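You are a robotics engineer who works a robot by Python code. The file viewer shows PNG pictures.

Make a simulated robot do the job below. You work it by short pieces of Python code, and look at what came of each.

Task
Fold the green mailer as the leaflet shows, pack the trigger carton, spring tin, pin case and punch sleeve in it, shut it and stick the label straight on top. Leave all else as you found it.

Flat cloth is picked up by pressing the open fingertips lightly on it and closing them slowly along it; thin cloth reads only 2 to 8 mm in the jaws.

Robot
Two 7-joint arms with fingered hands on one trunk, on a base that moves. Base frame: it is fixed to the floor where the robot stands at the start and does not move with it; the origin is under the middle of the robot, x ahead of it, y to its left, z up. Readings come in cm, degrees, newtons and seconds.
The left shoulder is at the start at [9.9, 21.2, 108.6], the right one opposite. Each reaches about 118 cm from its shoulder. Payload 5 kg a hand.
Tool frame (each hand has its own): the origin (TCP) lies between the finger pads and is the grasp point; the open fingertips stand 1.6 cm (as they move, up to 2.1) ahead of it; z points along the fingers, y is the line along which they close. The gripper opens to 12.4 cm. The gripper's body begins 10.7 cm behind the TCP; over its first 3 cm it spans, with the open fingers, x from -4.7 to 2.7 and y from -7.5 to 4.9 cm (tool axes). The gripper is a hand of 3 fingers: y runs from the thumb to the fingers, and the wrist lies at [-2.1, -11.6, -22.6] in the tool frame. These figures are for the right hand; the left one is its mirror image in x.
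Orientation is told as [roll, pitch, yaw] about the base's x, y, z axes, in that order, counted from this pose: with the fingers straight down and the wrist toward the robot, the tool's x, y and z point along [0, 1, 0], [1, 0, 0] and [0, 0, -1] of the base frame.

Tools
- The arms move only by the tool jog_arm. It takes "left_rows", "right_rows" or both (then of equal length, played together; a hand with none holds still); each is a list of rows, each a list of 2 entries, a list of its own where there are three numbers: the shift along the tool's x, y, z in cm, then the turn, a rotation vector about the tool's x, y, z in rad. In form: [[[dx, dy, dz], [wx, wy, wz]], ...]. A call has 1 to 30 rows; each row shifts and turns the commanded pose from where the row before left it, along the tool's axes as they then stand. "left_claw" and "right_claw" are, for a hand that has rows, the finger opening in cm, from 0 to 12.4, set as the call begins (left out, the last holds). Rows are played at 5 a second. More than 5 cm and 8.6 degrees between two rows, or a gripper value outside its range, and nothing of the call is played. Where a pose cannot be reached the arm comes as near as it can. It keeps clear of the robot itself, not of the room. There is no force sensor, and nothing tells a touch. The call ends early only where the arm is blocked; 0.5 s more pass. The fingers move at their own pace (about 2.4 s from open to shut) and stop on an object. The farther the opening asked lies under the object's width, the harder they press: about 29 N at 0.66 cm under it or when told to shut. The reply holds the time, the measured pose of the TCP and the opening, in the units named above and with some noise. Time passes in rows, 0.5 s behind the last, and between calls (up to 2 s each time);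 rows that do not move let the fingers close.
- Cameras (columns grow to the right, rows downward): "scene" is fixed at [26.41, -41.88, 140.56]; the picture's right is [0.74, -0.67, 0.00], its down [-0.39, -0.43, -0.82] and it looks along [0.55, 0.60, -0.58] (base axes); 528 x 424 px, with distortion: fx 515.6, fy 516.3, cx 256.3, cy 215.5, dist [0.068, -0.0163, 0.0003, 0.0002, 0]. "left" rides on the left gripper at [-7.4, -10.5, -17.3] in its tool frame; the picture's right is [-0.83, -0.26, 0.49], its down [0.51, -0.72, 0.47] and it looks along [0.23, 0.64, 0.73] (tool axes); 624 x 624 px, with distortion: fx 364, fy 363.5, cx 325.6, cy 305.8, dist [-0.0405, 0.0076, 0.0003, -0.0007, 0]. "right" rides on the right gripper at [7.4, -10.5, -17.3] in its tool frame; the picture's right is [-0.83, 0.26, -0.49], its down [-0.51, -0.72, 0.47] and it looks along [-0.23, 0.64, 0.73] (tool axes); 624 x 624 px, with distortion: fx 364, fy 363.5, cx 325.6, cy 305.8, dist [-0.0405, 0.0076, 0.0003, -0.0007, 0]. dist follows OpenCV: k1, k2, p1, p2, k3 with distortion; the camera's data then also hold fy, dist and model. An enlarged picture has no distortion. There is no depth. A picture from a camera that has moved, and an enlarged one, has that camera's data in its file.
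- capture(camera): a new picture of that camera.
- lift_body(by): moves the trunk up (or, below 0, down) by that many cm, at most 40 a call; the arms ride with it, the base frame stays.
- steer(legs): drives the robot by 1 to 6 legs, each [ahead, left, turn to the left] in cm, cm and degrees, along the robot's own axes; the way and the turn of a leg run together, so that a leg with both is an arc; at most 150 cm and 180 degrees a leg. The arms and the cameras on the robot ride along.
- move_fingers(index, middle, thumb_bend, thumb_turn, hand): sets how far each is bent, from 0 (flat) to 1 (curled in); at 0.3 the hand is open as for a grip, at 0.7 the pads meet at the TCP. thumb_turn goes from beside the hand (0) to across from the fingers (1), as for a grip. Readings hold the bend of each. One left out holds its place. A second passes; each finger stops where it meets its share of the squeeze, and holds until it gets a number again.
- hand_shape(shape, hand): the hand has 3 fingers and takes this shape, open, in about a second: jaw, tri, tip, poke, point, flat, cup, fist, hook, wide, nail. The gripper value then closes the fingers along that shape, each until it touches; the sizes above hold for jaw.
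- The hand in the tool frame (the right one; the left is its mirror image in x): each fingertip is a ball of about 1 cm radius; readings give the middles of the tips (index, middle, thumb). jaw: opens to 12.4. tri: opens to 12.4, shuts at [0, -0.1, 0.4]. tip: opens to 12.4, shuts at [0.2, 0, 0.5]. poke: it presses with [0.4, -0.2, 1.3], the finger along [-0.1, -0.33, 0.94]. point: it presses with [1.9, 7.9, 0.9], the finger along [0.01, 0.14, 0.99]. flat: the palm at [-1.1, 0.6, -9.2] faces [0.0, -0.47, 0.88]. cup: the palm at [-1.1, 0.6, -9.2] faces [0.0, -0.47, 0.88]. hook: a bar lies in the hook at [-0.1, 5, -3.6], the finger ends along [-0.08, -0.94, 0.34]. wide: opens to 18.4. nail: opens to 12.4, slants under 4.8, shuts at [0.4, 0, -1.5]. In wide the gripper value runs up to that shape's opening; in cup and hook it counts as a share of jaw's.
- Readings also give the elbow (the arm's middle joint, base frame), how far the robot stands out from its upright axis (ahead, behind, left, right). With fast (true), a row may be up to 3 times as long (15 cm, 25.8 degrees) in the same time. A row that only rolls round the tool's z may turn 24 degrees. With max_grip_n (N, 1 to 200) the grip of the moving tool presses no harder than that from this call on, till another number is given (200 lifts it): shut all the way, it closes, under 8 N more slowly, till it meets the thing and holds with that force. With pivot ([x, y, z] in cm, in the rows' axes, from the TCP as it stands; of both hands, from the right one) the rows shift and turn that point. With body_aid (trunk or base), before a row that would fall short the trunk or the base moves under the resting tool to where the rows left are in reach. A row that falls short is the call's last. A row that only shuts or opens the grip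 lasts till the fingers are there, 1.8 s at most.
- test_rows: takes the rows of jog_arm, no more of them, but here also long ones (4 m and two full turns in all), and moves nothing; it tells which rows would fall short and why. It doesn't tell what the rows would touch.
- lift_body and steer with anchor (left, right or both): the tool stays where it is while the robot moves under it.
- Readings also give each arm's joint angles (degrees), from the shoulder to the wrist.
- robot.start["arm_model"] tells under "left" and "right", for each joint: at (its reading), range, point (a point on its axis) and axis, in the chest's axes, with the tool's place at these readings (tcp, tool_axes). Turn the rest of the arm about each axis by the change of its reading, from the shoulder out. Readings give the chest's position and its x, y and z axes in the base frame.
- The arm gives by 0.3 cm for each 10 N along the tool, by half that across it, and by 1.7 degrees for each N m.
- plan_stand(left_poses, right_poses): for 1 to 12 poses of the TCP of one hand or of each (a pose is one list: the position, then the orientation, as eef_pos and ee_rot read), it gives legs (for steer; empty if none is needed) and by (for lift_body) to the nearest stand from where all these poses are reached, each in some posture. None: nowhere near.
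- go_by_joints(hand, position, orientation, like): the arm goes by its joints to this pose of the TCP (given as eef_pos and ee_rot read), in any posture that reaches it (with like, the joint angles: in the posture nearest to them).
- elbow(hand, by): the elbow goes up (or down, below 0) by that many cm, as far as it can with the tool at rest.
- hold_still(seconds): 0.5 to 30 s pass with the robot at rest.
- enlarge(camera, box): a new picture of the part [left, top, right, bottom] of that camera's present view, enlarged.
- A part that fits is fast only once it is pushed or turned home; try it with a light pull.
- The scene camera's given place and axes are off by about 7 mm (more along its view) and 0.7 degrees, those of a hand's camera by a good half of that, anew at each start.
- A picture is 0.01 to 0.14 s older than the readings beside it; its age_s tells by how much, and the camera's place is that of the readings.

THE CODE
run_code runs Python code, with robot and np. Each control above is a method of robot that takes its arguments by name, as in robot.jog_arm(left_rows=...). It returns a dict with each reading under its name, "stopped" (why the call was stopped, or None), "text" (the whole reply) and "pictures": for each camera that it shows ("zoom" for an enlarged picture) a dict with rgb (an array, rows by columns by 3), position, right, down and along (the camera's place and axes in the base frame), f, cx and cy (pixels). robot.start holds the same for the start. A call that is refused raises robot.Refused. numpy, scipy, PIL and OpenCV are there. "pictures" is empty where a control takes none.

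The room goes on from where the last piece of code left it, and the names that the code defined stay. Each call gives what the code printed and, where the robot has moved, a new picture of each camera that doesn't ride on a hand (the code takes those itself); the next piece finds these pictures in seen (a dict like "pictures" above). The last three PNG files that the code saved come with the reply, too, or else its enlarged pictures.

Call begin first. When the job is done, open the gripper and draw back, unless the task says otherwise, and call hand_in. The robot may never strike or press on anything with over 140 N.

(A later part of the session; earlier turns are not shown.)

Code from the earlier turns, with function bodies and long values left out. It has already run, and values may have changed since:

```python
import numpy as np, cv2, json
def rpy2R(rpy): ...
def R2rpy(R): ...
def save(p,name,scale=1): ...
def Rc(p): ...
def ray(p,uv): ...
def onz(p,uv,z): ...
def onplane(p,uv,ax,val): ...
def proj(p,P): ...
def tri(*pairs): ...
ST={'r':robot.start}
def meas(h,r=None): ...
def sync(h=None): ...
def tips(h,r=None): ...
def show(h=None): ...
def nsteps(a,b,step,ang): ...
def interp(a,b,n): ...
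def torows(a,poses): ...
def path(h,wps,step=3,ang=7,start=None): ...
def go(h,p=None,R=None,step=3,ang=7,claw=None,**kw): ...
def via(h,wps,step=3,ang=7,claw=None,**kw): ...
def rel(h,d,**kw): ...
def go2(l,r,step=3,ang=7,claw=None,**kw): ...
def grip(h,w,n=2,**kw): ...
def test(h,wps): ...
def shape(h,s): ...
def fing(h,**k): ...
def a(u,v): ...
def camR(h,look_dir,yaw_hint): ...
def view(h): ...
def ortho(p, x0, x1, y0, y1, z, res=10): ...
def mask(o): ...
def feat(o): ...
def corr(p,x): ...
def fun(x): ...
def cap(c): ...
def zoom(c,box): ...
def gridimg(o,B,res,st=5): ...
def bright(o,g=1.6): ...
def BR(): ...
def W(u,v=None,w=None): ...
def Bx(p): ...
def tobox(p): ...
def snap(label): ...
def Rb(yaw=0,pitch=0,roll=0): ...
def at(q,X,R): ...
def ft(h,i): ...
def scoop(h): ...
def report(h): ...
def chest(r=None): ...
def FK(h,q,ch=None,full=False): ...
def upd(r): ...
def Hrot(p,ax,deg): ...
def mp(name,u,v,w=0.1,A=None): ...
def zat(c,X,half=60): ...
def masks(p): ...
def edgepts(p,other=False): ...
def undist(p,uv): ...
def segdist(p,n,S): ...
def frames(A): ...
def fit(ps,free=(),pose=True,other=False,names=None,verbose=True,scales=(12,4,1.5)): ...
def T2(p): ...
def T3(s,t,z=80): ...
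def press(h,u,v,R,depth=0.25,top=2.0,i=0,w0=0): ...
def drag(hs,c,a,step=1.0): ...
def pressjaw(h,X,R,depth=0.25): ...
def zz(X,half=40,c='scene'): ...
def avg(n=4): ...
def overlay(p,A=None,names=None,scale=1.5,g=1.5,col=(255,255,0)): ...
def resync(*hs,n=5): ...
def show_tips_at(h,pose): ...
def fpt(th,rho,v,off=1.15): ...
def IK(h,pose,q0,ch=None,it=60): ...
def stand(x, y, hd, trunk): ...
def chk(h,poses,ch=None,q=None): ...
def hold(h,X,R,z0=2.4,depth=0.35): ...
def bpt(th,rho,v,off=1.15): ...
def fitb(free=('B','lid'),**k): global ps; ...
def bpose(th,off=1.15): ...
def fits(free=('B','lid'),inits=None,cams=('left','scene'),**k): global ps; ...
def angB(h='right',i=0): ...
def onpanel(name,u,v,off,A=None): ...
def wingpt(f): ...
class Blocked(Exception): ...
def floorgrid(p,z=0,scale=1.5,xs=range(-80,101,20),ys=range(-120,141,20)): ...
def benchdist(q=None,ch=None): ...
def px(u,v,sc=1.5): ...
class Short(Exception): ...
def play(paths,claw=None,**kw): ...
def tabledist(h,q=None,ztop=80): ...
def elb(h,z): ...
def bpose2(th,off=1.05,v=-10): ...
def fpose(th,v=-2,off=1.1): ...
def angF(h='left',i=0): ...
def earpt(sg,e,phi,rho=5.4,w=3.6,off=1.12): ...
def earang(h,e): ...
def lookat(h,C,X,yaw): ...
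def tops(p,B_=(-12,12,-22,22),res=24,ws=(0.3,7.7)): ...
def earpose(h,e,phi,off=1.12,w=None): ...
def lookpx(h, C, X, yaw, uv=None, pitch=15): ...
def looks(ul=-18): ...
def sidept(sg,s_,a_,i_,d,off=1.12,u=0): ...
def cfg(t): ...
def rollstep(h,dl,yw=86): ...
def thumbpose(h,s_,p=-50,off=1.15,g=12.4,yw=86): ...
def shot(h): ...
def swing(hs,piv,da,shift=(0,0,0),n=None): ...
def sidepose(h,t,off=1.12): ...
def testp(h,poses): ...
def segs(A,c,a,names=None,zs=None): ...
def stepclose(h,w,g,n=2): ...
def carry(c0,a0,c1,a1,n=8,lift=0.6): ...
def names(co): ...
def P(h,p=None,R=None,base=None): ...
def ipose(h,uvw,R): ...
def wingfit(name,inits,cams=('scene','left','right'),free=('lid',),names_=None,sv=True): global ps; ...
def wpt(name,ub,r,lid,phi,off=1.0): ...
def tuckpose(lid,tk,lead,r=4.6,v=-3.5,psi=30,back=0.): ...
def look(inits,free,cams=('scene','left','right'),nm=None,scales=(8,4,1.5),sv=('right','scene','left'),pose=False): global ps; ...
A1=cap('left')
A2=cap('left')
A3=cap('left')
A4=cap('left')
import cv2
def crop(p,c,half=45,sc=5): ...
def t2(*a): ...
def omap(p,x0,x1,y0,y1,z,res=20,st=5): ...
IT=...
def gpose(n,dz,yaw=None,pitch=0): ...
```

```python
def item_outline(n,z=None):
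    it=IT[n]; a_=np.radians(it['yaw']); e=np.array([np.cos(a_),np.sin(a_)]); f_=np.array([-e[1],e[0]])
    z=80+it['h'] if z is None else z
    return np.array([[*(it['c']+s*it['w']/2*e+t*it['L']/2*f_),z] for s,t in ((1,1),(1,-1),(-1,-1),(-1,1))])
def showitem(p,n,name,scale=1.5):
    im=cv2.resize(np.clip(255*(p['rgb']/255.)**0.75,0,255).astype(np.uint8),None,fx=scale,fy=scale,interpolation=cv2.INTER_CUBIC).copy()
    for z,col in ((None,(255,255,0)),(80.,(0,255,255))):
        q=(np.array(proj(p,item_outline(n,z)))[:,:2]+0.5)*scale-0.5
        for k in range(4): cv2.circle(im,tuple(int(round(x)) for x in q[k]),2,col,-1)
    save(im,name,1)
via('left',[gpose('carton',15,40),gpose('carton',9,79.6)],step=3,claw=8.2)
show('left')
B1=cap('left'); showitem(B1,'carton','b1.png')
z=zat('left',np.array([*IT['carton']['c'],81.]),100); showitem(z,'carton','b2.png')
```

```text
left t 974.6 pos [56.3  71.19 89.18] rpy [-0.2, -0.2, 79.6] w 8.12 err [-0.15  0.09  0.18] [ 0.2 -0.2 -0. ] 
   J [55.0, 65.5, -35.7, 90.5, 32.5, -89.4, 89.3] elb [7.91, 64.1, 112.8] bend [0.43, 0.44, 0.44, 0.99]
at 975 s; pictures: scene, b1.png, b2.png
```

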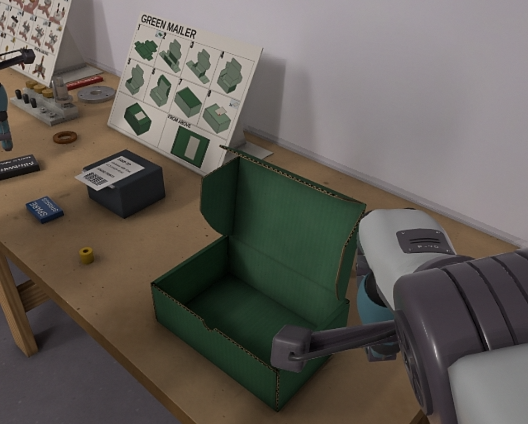

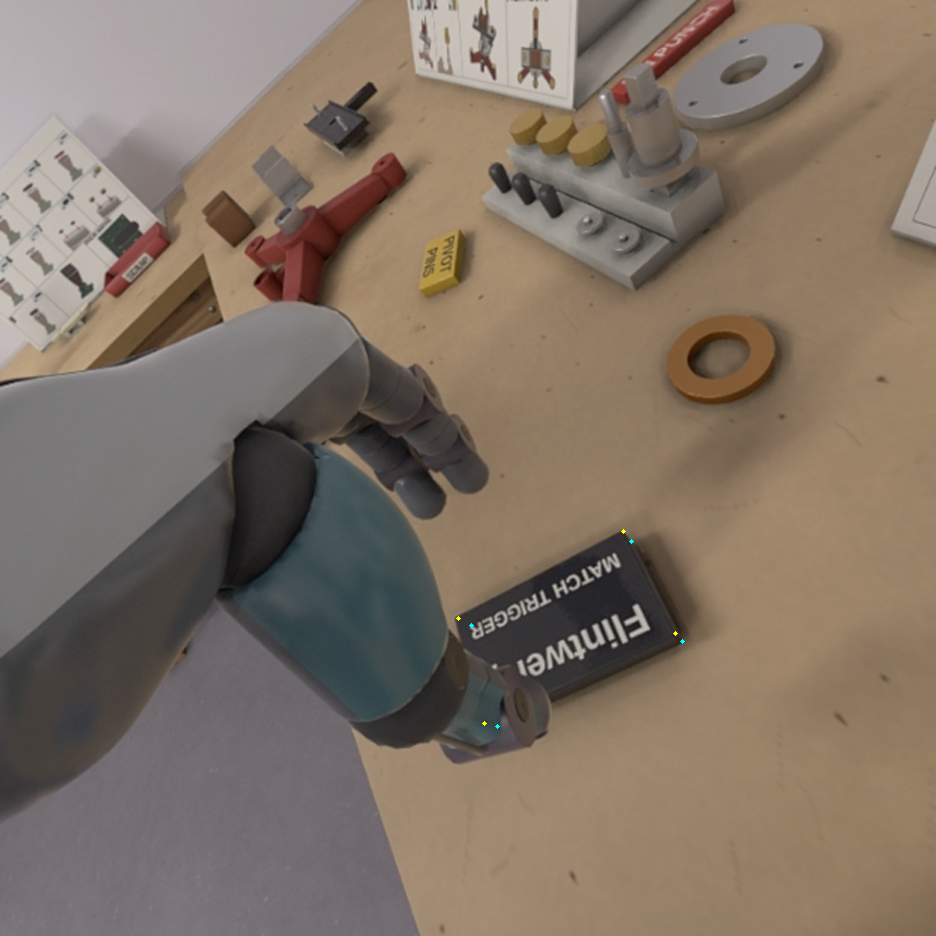

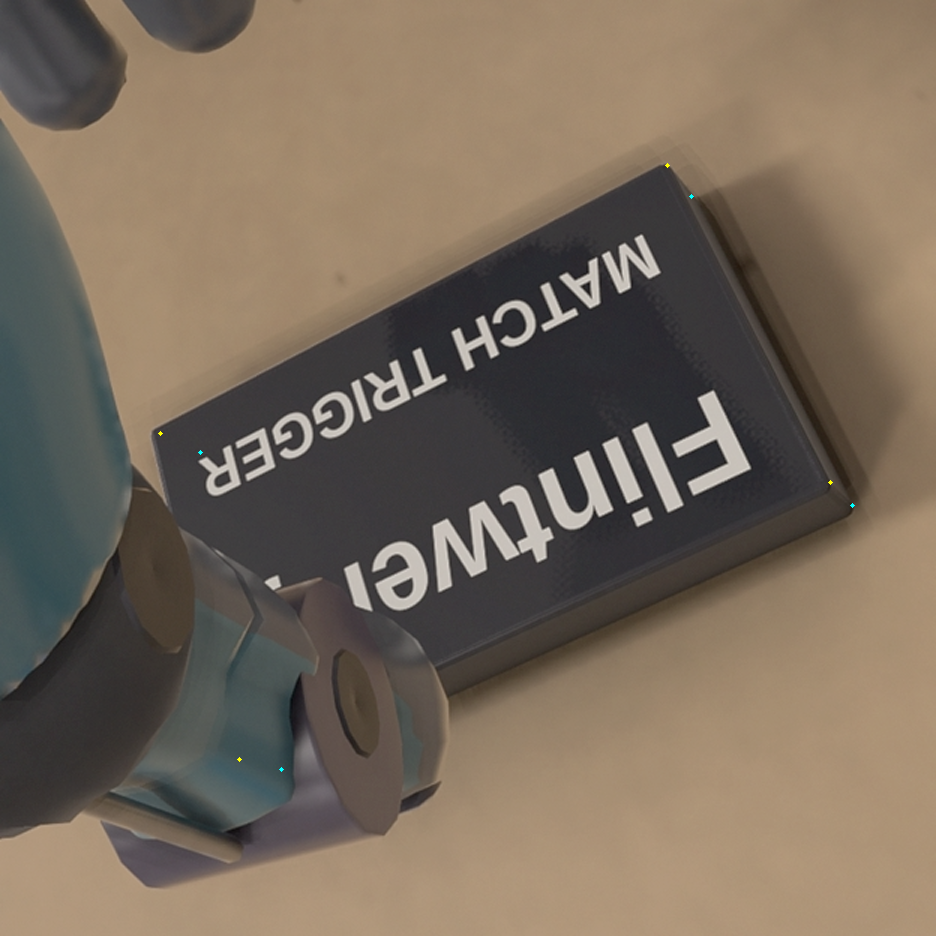

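```python
def ftw(h): return np.round(tips(h),2).tolist()
go('left',*gpose('carton',3.5),step=2); go('left',*gpose('carton',1.55),step=0.7)
print(ftw('left')); show('left')
grip('left',0,9,max_grip_n=16); print(ftw('left')); show('left')
go('left',*gpose('carton',4),step=0.8); go('left',*gpose('carton',14),step=2.5); show('left')
B2=cap('left'); save(bright(B2['rgb']) if False else B2['rgb'],'b.png',1.5)
```

```text
[[58.23, 76.16, 81.26], [55.83, 76.64, 81.25], [55.6, 66.36, 81.41]]
left t 976.8 pos [56.54 71.44 81.74] rpy [-0.2, -0.2, 79.6] w 8.12 err [0.09 0.34 0.19] [ 0.2 -0.2 -0. ] 
   J [52.3, 62.4, -38.0, 85.8, 29.3, -83.5, 91.4] elb [8.46, 62.75, 110.28] bend [0.43, 0.44, 0.44, 0.99]
[[57.92, 74.59, 81.28], [55.58, 75.09, 81.19], [55.89, 67.74, 81.29]]
left t 979.8 pos [56.55 71.45 81.74] rpy [-0.3, -0.2, 79.6] w 5.09 err [0.1  0.35 0.19] [ 0.1 -0.3 -0. ] 
   J [52.3, 62.4, -37.9, 85.8, 29.3, -83.5, 91.4] elb [8.46, 62.75, 110.28] bend [0.54, 0.54, 0.54, 1.0]
left t 982.2 pos [56.28 71.11 94.17] rpy [-0.3, -0.3, 79.6] w 5.06 err [-0.17  0.01  0.17] [ 0.2 -0.3 -0. ] 
   J [57.6, 67.0, -34.2, 92.9, 34.3, -93.2, 87.5] elb [7.72, 64.43, 114.43] bend [0.54, 0.54, 0.54, 1.0]
at 982 s; pictures: scene, b.png
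```

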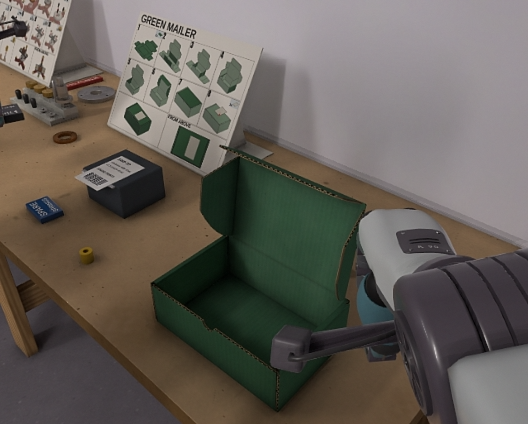

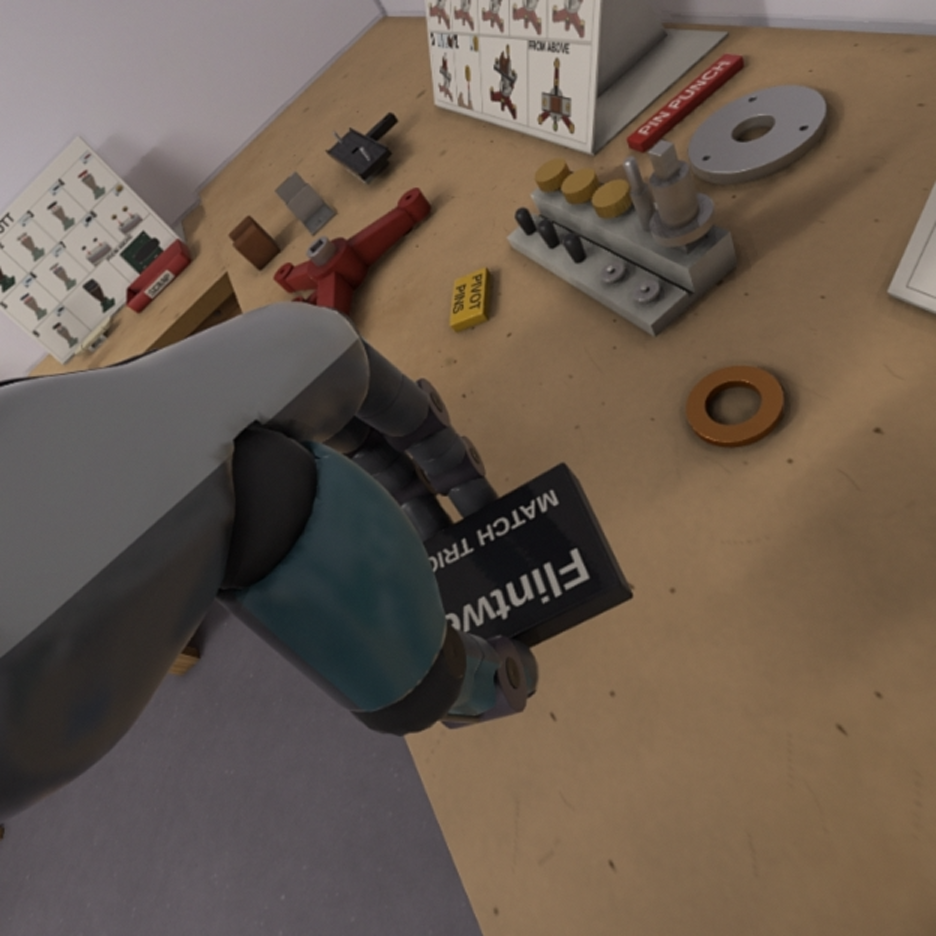

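```python
go('right',W(-4,-28,22),Rb(50,-15),step=3)
Rp=Rb(0,0)
wps=[(np.array([54,52,99.]),rpy2R([0,0,45])),(np.array([55,22,98.]),rpy2R([0,0,12])),(W(-4,-3,15),Rp),(W(-1.5,-4.8,12),Rp),(W(0.3,-4.8,9.5),Rp)]
test('left',wps+[(W(0.3,-4.8,2),Rp)])
via('left',wps,step=3); show('left')
look({},(),sv=('right','scene','left'))
```

```text
every row is in reach
left fingertips at the last pose, as now bent (base frame): [[67.7, -5.6, 81.5], [67.5, -3.2, 81.5], [60.5, -5.6, 81.6]]
left t 991.3 pos [64.27 -5.16 89.43] rpy [0.0, -0.2, 6.2] w 5.0 err [-0.03  0.18 -0.07] [ 0.  -0.2 -0.2] 
   J [71.5, 16.3, -64.1, 103.4, 18.0, -94.6, 66.1] elb [33.07, 33.82, 100.21] bend [0.54, 0.54, 0.54, 1.0]
at 991 s; pictures: scene, o_right.png, o_scene.png, o_left.png
```

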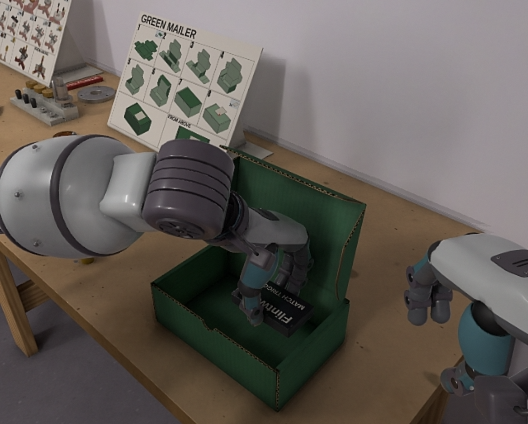

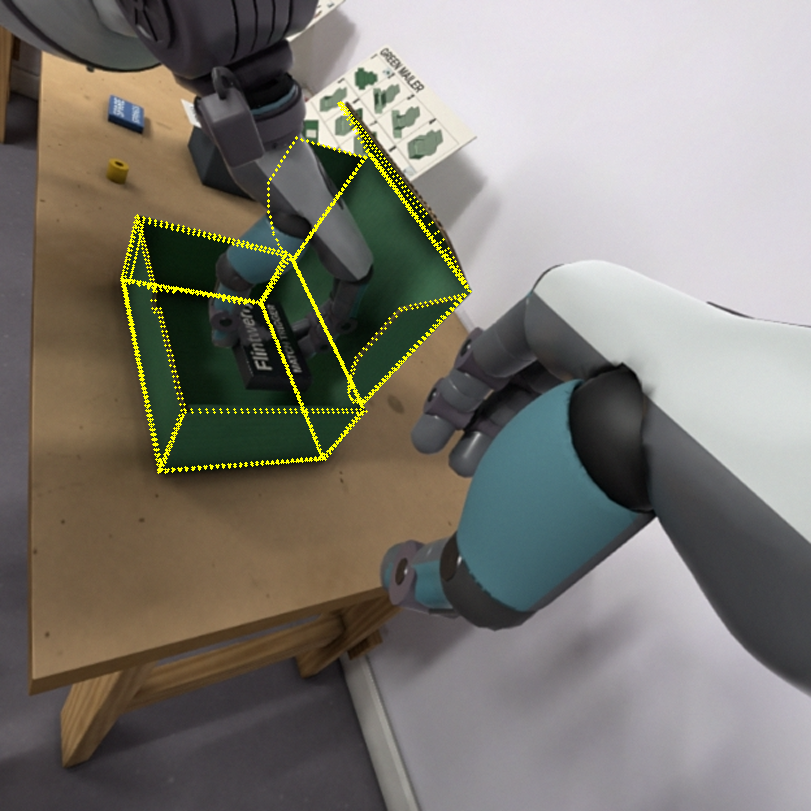

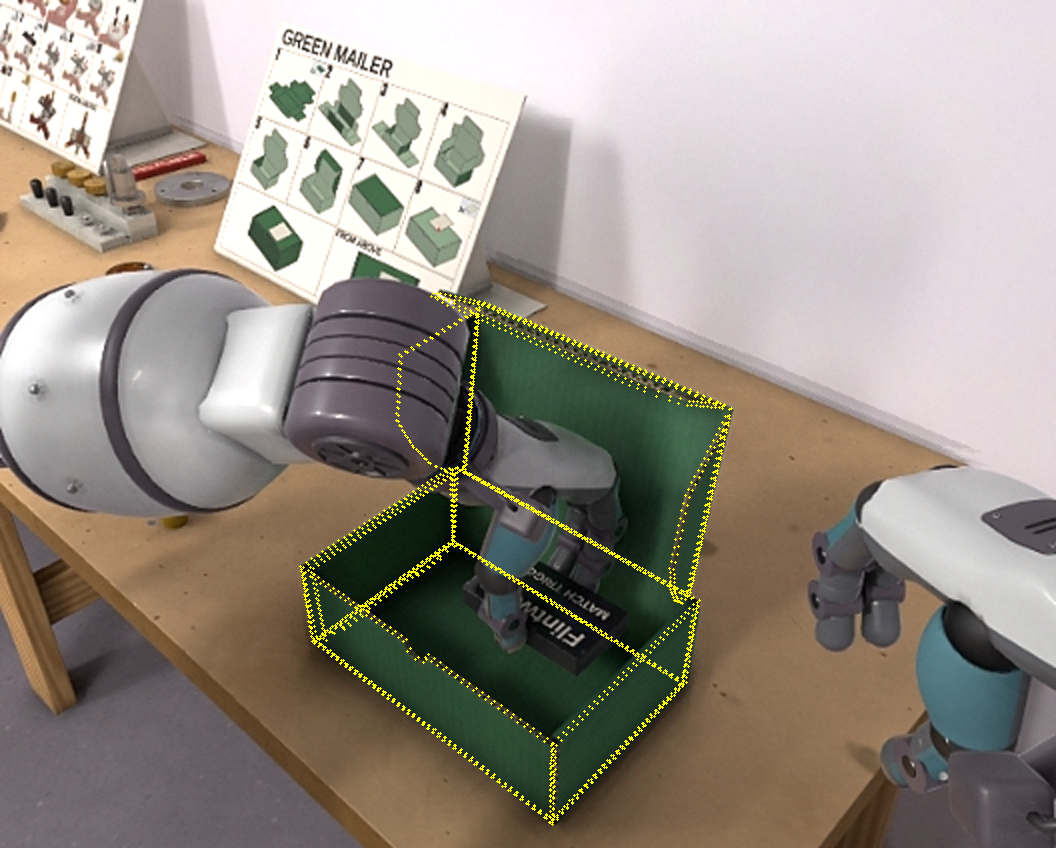

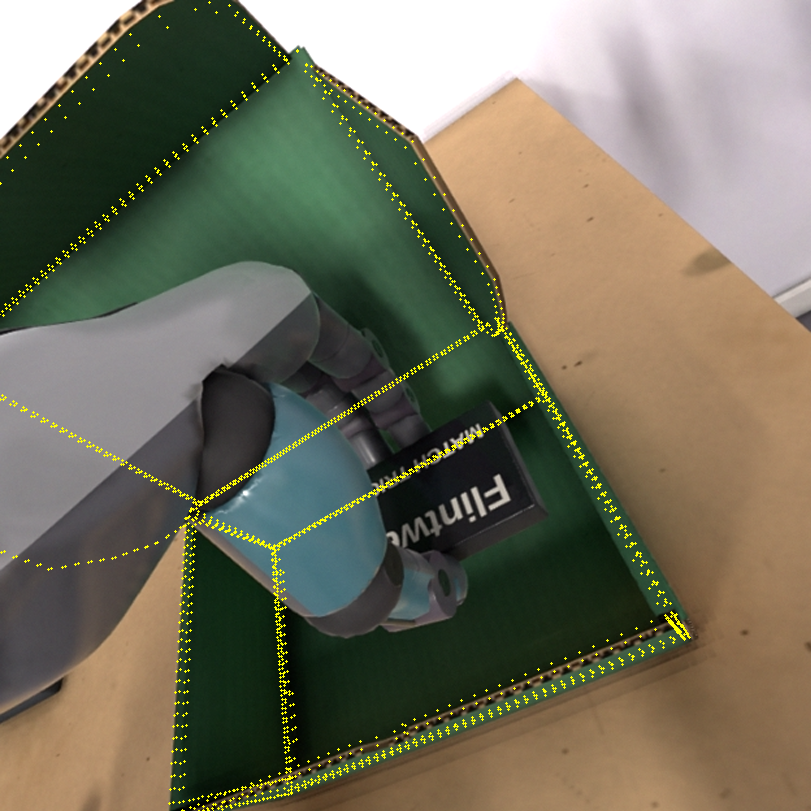

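```python
via('left',[(W(0.7,-4.6,4),Rp)],step=1.5); go('left',W(0.7,-4.6,1.9),Rp,step=0.6); report('left')
L1=cap('left'); save(L1['rgb'],'a.png',1.3)
grip('left',6.7,5); report('left')
go('left',W(0.7,-4.6,6),Rp,step=1)
look({},(),sv=('scene','left'))
```

```text
left tips(box) [[3.98, -5.26, 1.53], [4.0, -2.97, 1.55], [-3.12, -4.49, 1.52]] err [-0.07  0.12  0.09] ft [[-0.78, 3.33, 0.48], [1.51, 3.35, 0.46], [-0.02, -3.77, 0.44]]
left tips(box) [[4.96, -5.25, 1.49], [4.92, -2.89, 1.54], [-4.06, -4.45, 1.6]] err [-0.07  0.14  0.05] ft [[-0.78, 4.31, 0.48], [1.58, 4.26, 0.43], [-0.01, -4.71, 0.33]]
at 998 s; pictures: scene, a.png, o_scene.png, o_left.png
```

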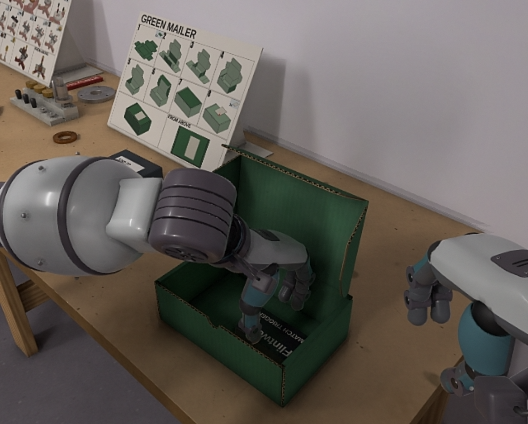

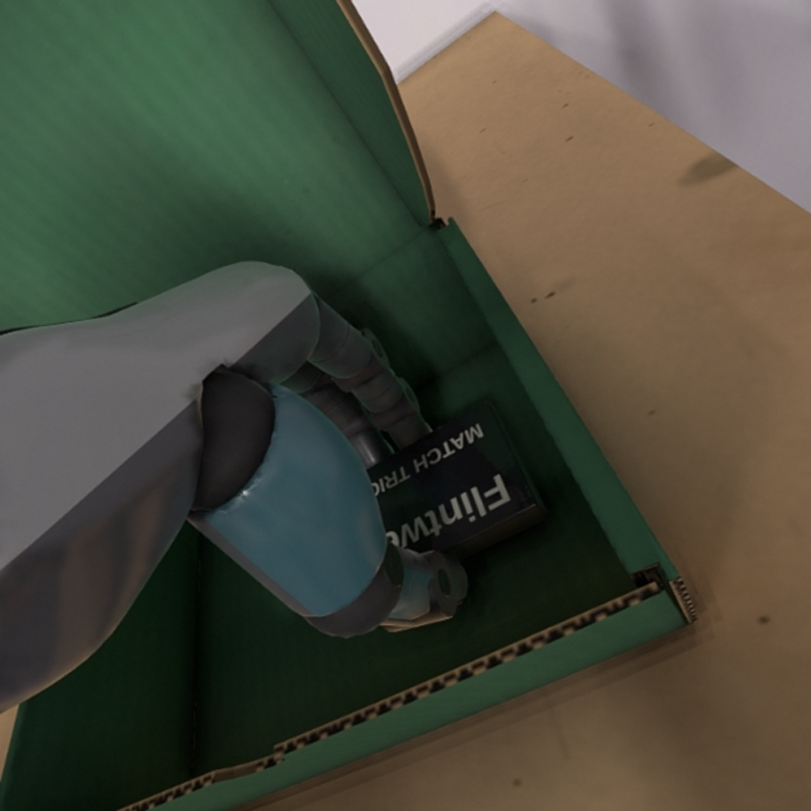

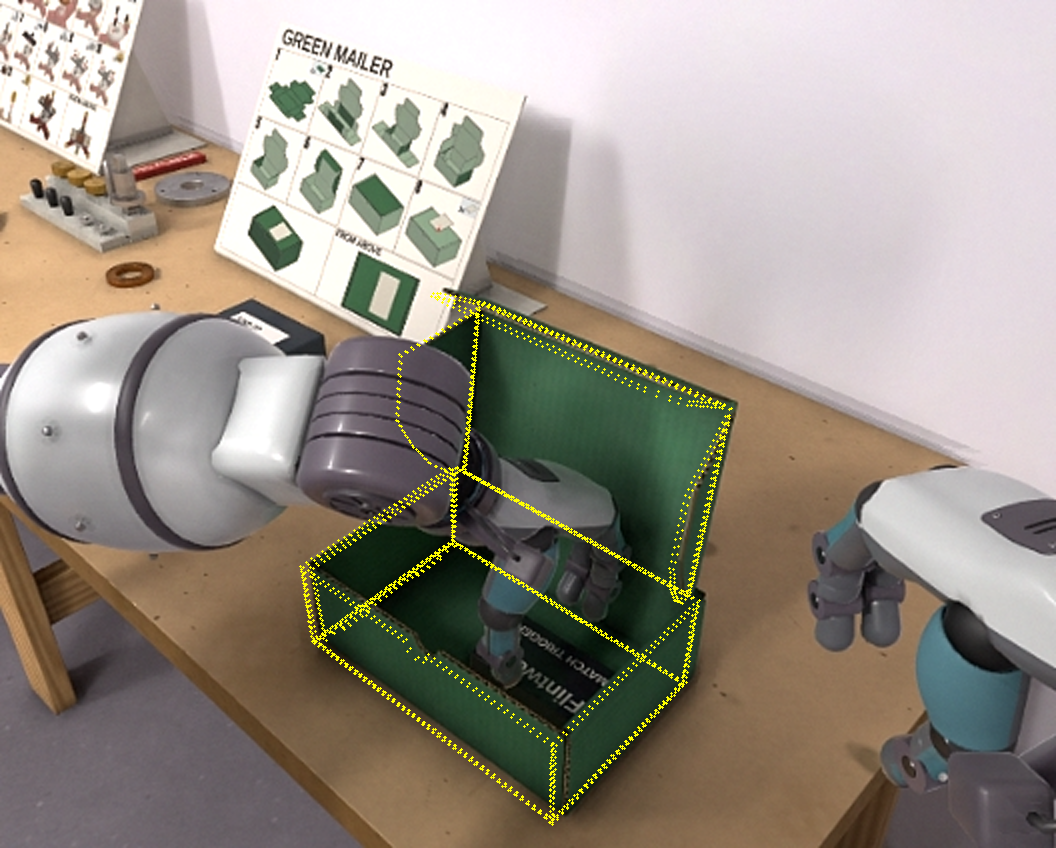

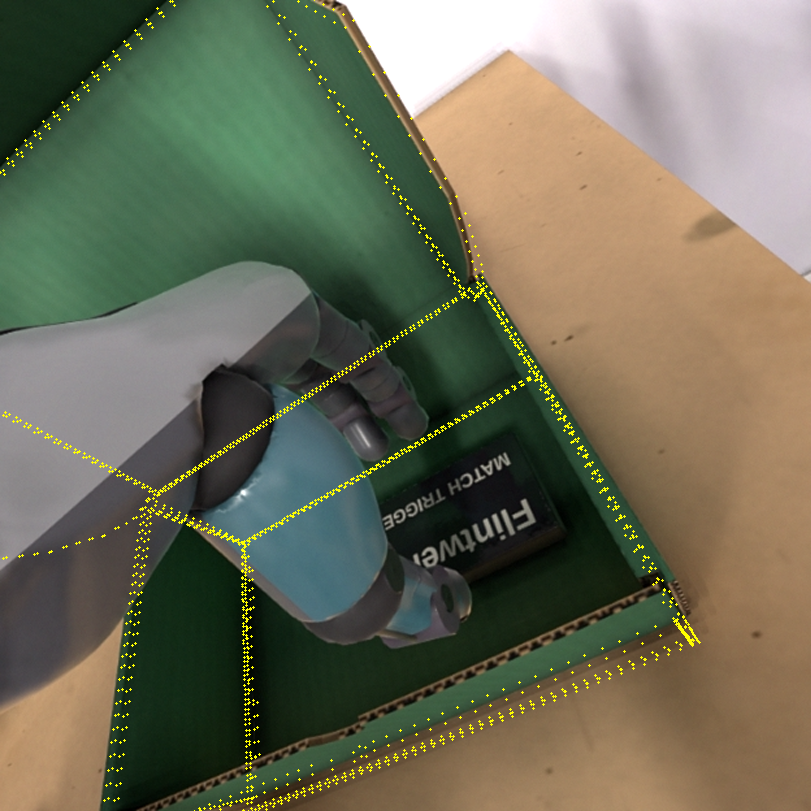

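```python
via('left',[(W(0.3,-4.6,10),Rp),(W(-3,-3,14),Rp),(np.array([55,22,98.]),rpy2R([0,0,0]))],step=3)
look({},('lid','tuck','wR'),pose=True,sv=())
IT['tin']['g']=IT['tin']['c']+[0,0.4]
def gpose(n,dz,yaw=None,pitch=0):
    it=IT[n]; return (np.array([*it.get('g',it['c']),80+dz]),rpy2R([0,pitch,it['yaw'] if yaw is None else yaw]))
via('left',[(np.array([52,45,98.]),rpy2R([0,0,0])),gpose('tin',15),gpose('tin',9)],step=3,claw=6.3)
B1=cap('left'); showitem(B1,'tin','b1.png'); show('left')
```

```text
fit c [64.29 -0.72 80.  ] a 7.34 table [64.07 -5.42] {'lid': -2.6, 'tuck': 69.9, 'wR': 77.4} med 0.67 inl 0.69
left t 1003.9 pos [54.56 51.28 89.09] rpy [0.2, -0.2, -0.2] w 6.23 err [0.06 0.18 0.09] [ 0.2 -0.2 -0.2] 
   J [50.7, 77.9, -43.5, 109.6, 56.3, -47.2, 31.4] elb [1.32, 67.21, 119.9] bend [0.5, 0.5, 0.5, 1.0]
at 1004 s; pictures: scene, b1.png
```

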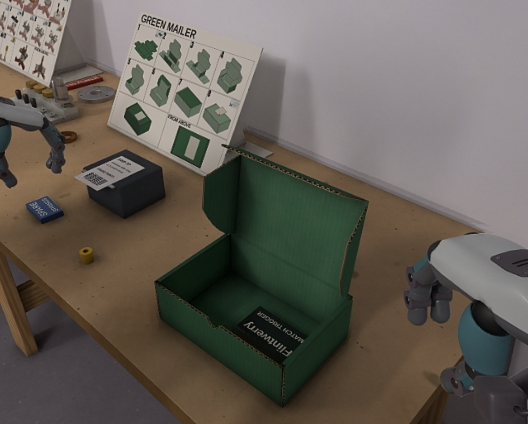

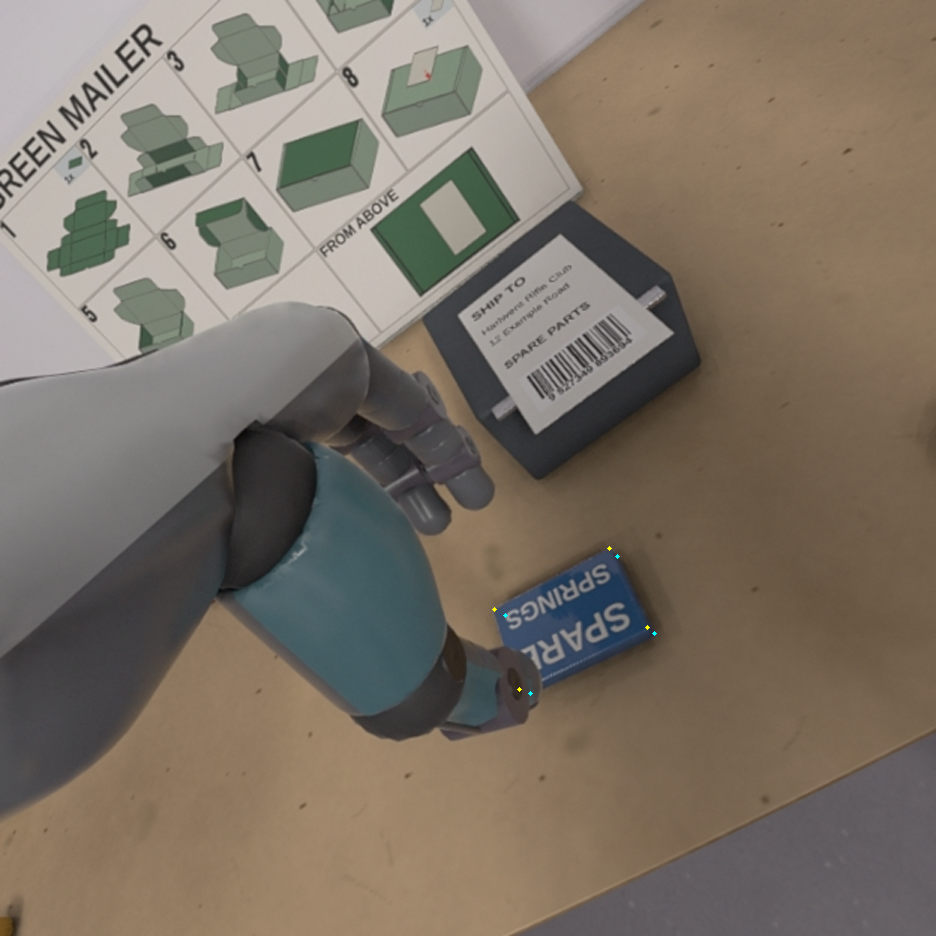

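```python
LC=[t2((A1,a_),(B1,b_)) for a_,b_ in (((695,429),(458,317)),((778,389),(560,235)),((888,471),(673,333)),((779,535),(535,433)))]
for l_ in LC: print(l_)
print('bar',t2((A1,(740,519)),(B1,(496,413))),t2((A1,(874,439)),(B1,(662,292))))
Ltin=B1
assert LC[3][0][1]<48.0
go('left',*gpose('tin',3.5),step=2); go('left',*gpose('tin',1.5),step=0.7)
print(ftw('left'))
grip('left',0,8,max_grip_n=16); print(ftw('left')); show('left')
go('left',*gpose('tin',4),step=0.8); rel('left',[-1.5,0.5,10]); show('left')
B2=cap('left'); save(B2['rgb'],'b.png',1.3)
```

```text
(array([72.32, 48.07, 87.64]), [0.62, 0.62])
(array([72.56, 40.77, 87.56]), [0.02, 0.02])
(array([61.09, 39.5 , 87.74]), [0.03, 0.03])
(array([60.18, 46.98, 87.88]), [0.03, 0.03])
bar (array([63.03, 48.46, 87.43]), [0.0, 0.0]) (array([64.06, 38.58, 87.39]), [0.05, 0.05])
[[58.56, 50.36, 81.09], [58.56, 52.68, 81.06], [50.21, 51.19, 81.25]]
[[57.26, 50.31, 81.07], [57.32, 52.82, 81.05], [51.17, 51.19, 81.25]]
left t 1008.7 pos [54.46 51.2  81.57] rpy [0.2, -0.2, -0.2] w 3.97 err [-0.04  0.1   0.07] [ 0.2 -0.2 -0.2] 
   J [46.5, 74.0, -45.1, 105.4, 50.4, -42.4, 32.6] elb [2.23, 65.88, 116.3] bend [0.58, 0.58, 0.57, 1.0]
left t 1011.2 pos [52.88 51.62 94.21] rpy [0.2, -0.3, -0.2] w 3.91 err [-0.12  0.02  0.21] [ 0.2 -0.3 -0.2] 
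   J [50.5, 82.4, -40.0, 113.4, 60.8, -49.2, 31.0] elb [-0.29, 67.85, 122.95] bend [0.58, 0.58, 0.57, 1.0]
at 1011 s; pictures: scene, b.png
```

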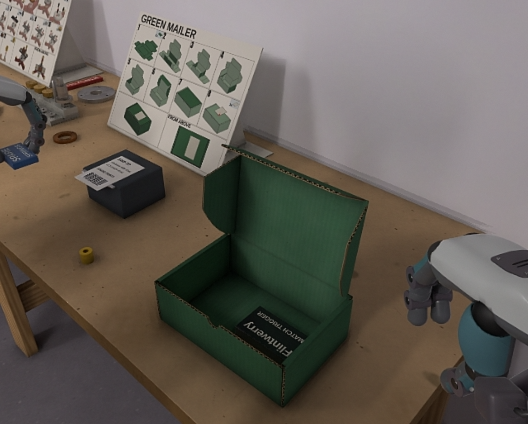

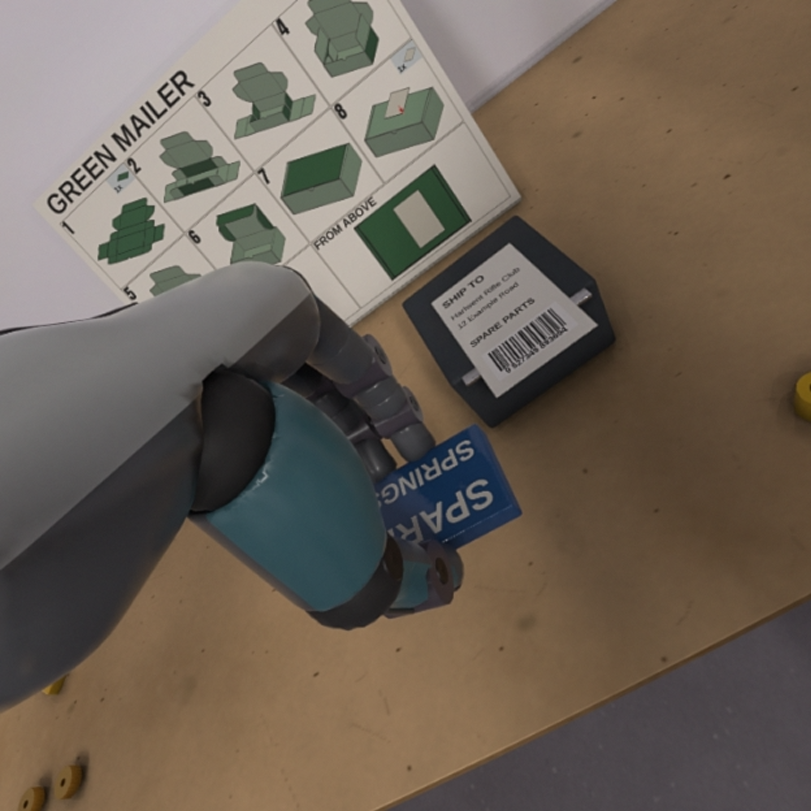

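```python
Rp=Rb(0,0)
wps=[(np.array([52,35,96.]),rpy2R([0,0,3])),(np.array([56,14,96.]),Rp),(W(-3,5.8,14),Rp),(W(-1,5.8,11.5),Rp),(W(0.1,5.8,9),Rp),(W(0.1,5.8,4),Rp)]
via('left',wps,step=3); go('left',W(0.1,5.8,1.85),Rp,step=0.6); report('left')
grip('left',5.4,5); report('left')
via('left',[(W(0.1,5.8,6),Rp)],step=1)
via('left',[(W(0,5.8,10),Rp),(W(-3,6,14),Rp),(W(-7,9,17),Rp)],step=3)
look({},('lid','tuck','wR'),pose=True,sv=('left','scene'))
```

```text
left tips(box) [[2.84, 5.04, 1.4], [2.96, 7.45, 1.39], [-3.11, 5.86, 1.45]] err [0.   0.02 0.06] ft [[-0.78, 2.73, 0.52], [1.63, 2.85, 0.54], [0.04, -3.22, 0.44]]
left tips(box) [[3.85, 5.01, 1.44], [3.82, 7.34, 1.46], [-3.91, 5.86, 1.48]] err [ 0.02 -0.01  0.07] ft [[-0.78, 3.73, 0.5], [1.55, 3.7, 0.48], [0.08, -4.03, 0.42]]
fit c [64.3  -0.64 80.  ] a 7.16 table [64.08 -5.35] {'lid': -2.0, 'tuck': 68.6, 'wR': 76.8} med 0.76 inl 0.65
at 1023 s; pictures: scene, o_left.png, o_scene.png
```

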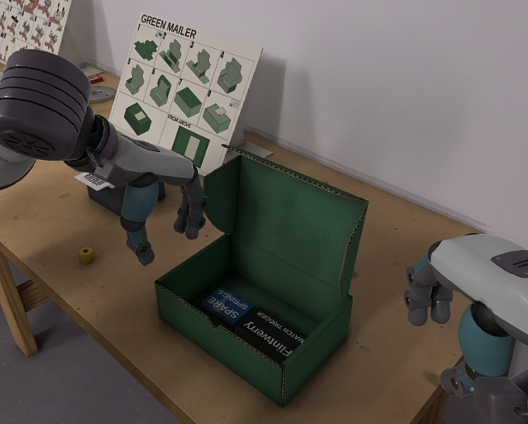

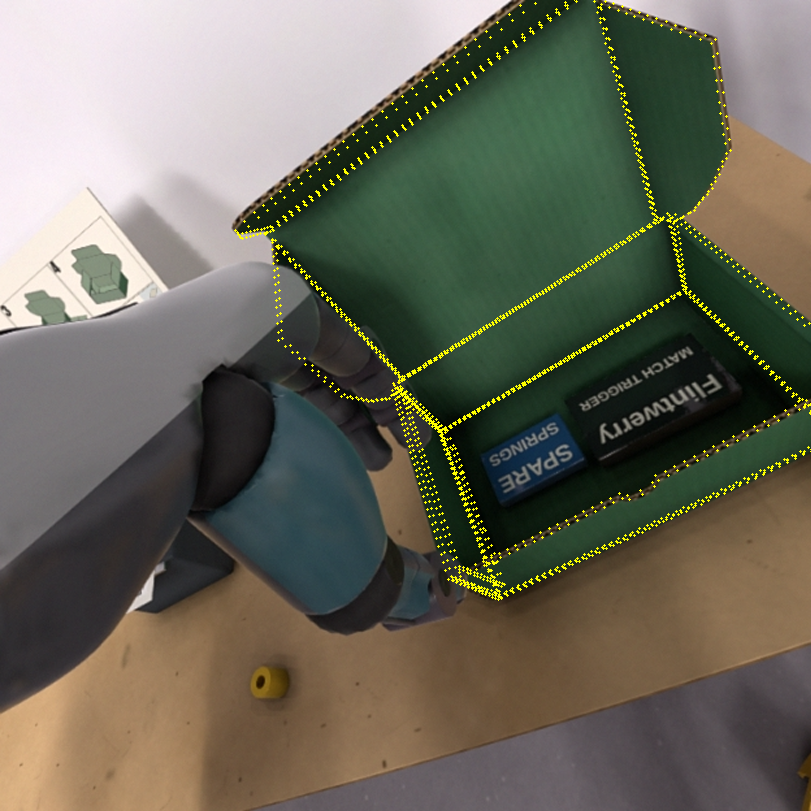

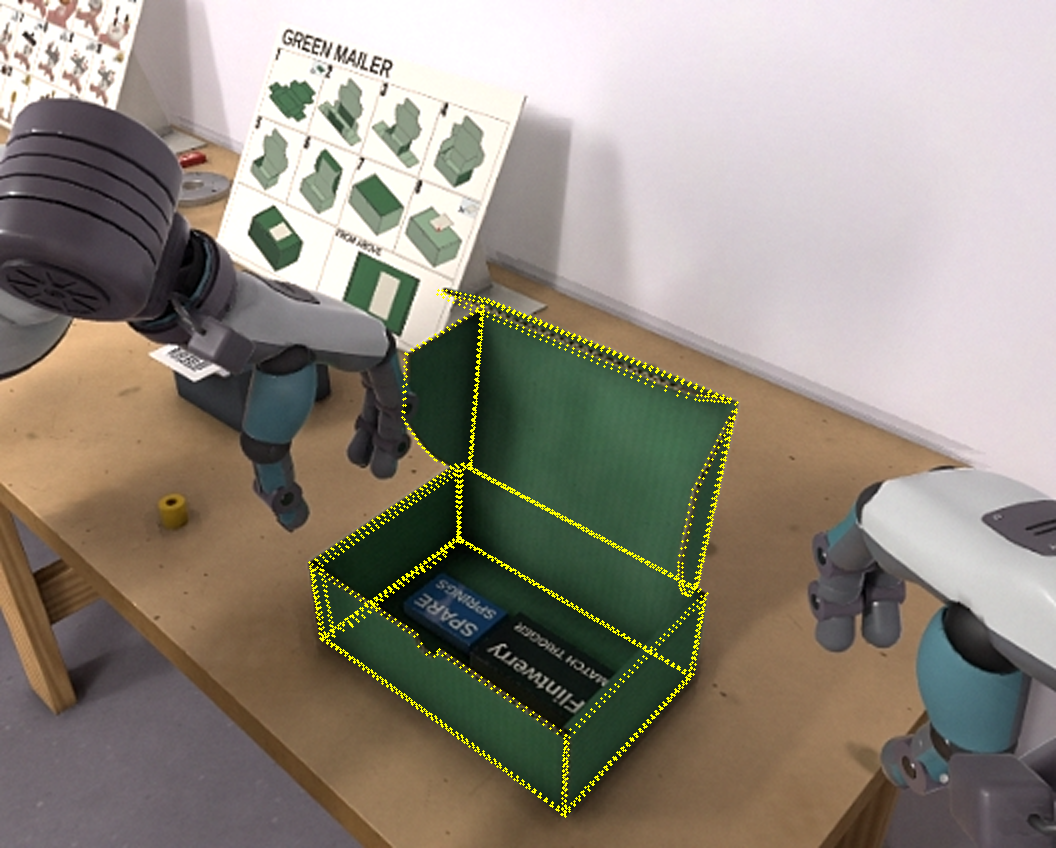

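```python
via('left',[(np.array([52,30,102.]),rpy2R([0,-5,0]))],step=4)
for yw in (0,40,80):
    f1=lookpx('left',np.array((22,70,125.)),np.array((15,85,0.)),yw,(450,400),15)
    print(yw,f1[0].round(1),np.round(R2rpy(f1[1]),0)); chk('left',[f1])
```

```text
0 [ 24.1  78.8 105.5] [ 3. 22.  9.]
   left [ 53. 119. -57. 102. 112. -50. -12.] e 0.0 elb [-16.  63. 148.] wrist [ 22.  79. 131.]
40 [ 19.2  79.4 105.8] [ 3. 17. 48.]
   left [ 49. 129. -63. 109. 101. -39.  35.] e 0.0 elb [-17.  59. 154.] wrist [ 16.  77. 131.]
80 [ 15.1  76.7 105.7] [-1. 13. 87.]
   left [ 51. 134. -66. 120.  84. -45.  89.] e 0.0 elb [-20.  56. 157.] wrist [ 12.  71. 130.]
at 1025 s; pictures: scene
```

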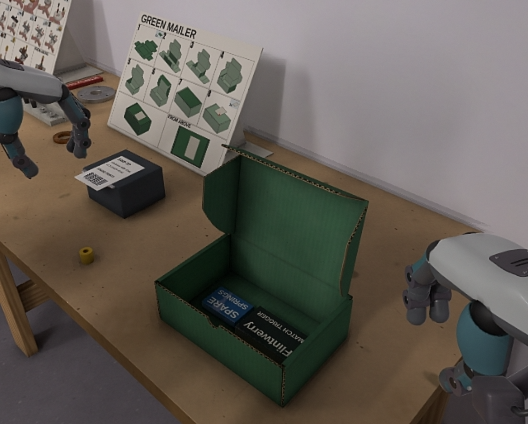

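```python
f1=lookpx('left',np.array((28,68,118.)),np.array((15,75,0.)),0,(450,400),15)
go('left',*f1,step=4); F1=cap('left'); save(F1['rgb'],'f1.png',1.3); show('left')
f2=lookpx('left',np.array((25,75,118.)),np.array((5,125,0.)),60,(450,400),15); print(f2[0],R2rpy(f2[1]))
go('left',*f2,step=4); F2=cap('left'); save(F2['rgb'],'f2.png',1.3); show('left')
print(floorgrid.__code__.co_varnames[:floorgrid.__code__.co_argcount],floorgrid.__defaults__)
o1=omap(F1,-70,70,0,190,0,3,20); o2=omap(F2,-70,70,0,190,0,3,20)
save(np.vstack([o1,o2]),'fm.png',1.3)
```

```text
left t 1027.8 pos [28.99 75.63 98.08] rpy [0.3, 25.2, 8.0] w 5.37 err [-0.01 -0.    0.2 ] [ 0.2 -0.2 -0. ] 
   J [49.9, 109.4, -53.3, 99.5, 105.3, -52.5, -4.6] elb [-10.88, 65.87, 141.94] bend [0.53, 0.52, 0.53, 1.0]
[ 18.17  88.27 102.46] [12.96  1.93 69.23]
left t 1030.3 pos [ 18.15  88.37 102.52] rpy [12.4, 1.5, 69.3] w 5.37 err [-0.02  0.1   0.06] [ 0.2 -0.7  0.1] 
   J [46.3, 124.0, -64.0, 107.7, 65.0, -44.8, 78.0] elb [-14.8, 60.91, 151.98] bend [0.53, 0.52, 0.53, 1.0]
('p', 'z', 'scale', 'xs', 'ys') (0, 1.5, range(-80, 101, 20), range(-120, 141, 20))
at 1030 s; pictures: scene, f1.png, f2.png, fm.png
```

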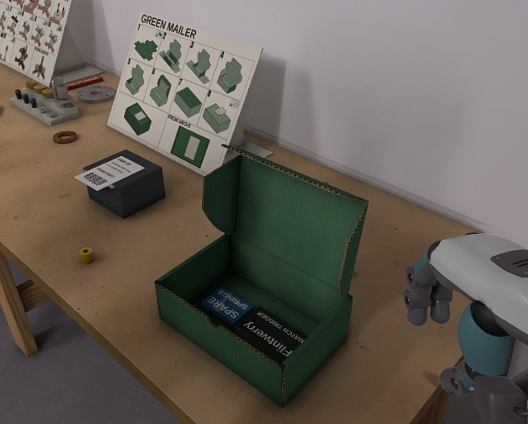

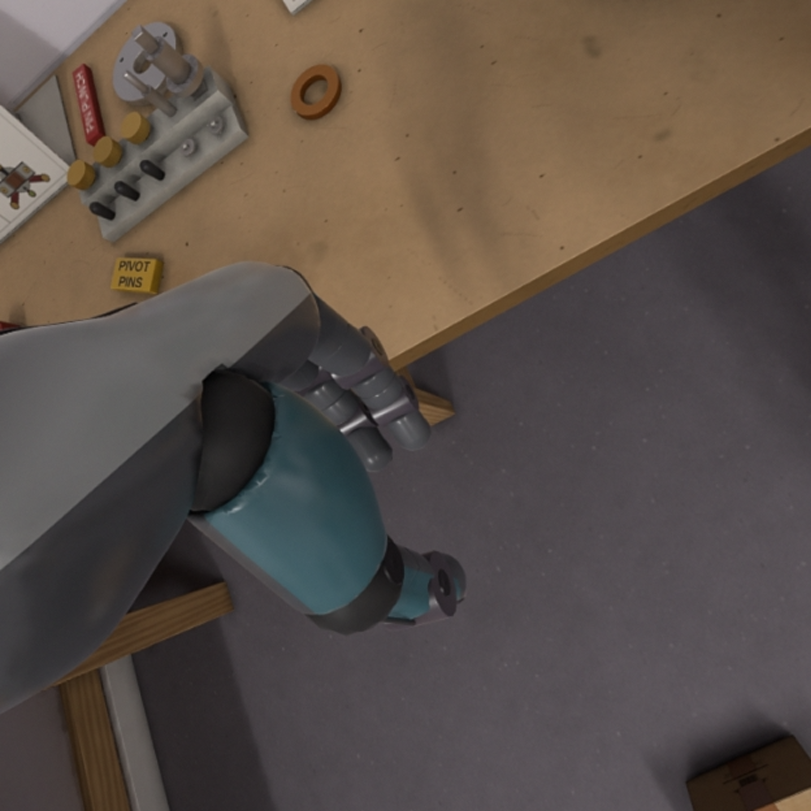

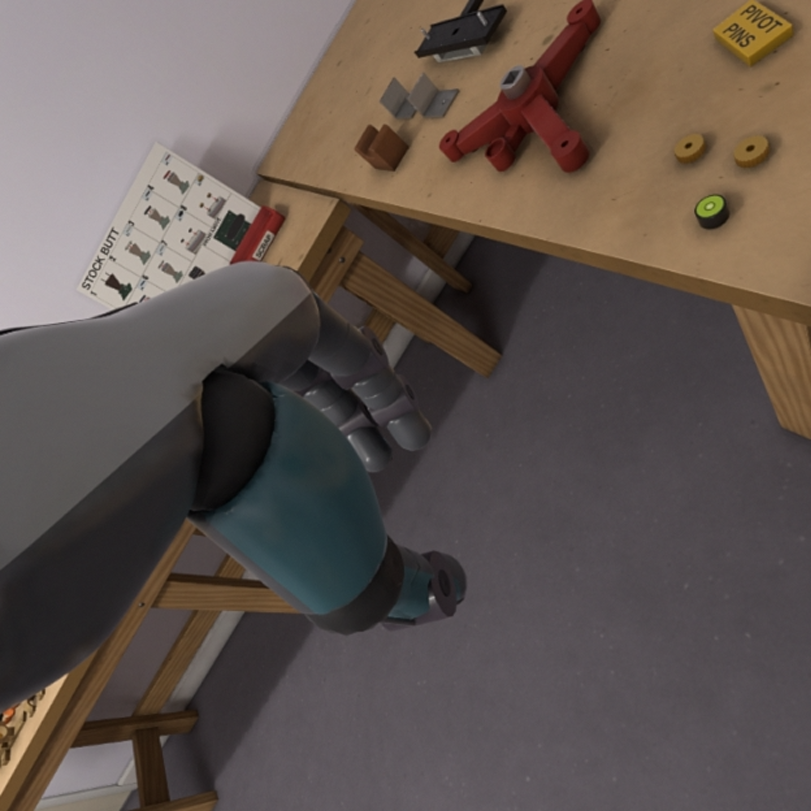

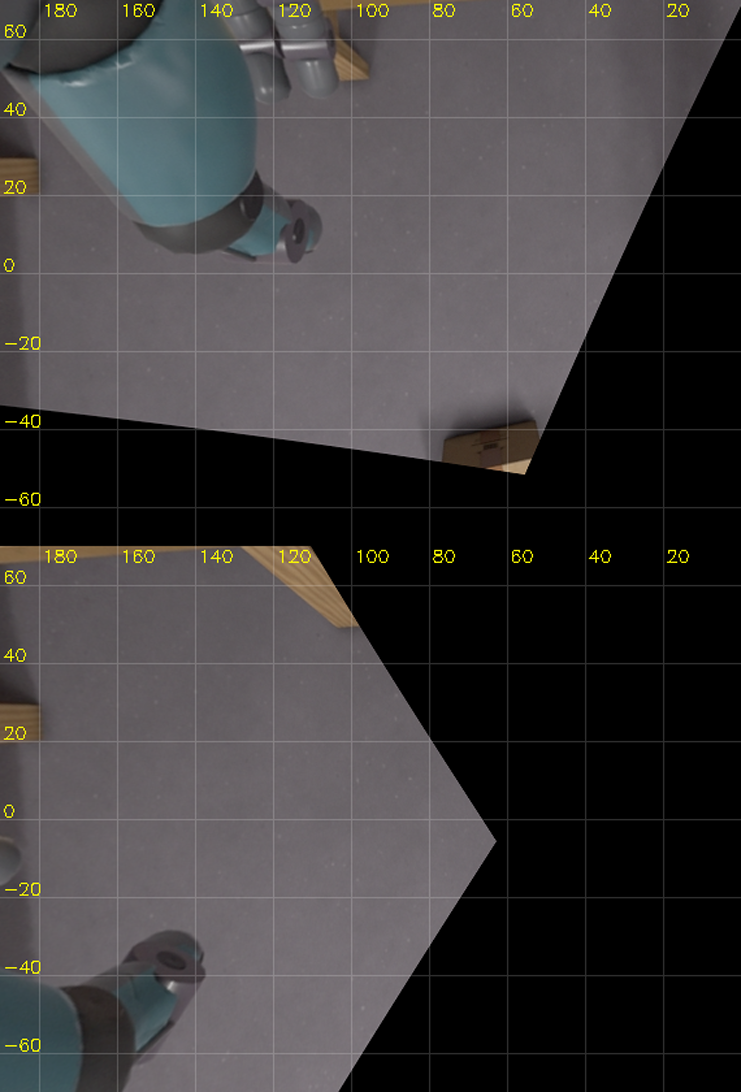

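```python
def RW(x,y,z):
    X,Y,hd=ST['r']['robot x, y, heading']; a_=np.radians(hd)
    return np.array([X+x*np.cos(a_)-y*np.sin(a_),Y+x*np.sin(a_)+y*np.cos(a_),z])
def RR_(yaw,pitch=0,roll=0): return rpy2R([roll,pitch,ST['r']['robot x, y, heading'][2]+yaw])
go('left',RW(48,42,101),RR_(-15,-10),step=4)
go('right',RW(50,-38,101),RR_(30,-10),step=4)
show('left');show('right'); print(ST['r']['stands out'])
def drive(legs):
    r=robot.steer(legs=legs); upd(r); print(r['stopped'],r['robot x, y, heading'],r['stands out']); resync('left','right'); return r
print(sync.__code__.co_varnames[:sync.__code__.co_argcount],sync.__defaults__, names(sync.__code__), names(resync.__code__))
```

```text
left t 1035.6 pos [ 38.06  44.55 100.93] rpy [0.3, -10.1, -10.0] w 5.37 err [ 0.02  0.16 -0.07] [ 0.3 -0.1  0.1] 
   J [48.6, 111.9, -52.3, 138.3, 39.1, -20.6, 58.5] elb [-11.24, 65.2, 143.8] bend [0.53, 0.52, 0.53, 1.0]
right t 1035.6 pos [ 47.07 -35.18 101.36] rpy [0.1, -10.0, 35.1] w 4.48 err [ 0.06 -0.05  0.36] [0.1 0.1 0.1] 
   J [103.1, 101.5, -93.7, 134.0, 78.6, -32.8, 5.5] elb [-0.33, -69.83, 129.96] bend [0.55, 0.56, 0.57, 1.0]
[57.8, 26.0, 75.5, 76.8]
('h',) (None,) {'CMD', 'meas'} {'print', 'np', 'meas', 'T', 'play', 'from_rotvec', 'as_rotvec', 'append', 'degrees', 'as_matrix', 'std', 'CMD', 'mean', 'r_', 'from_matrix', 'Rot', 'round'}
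at 1036 s; pictures: scene
```

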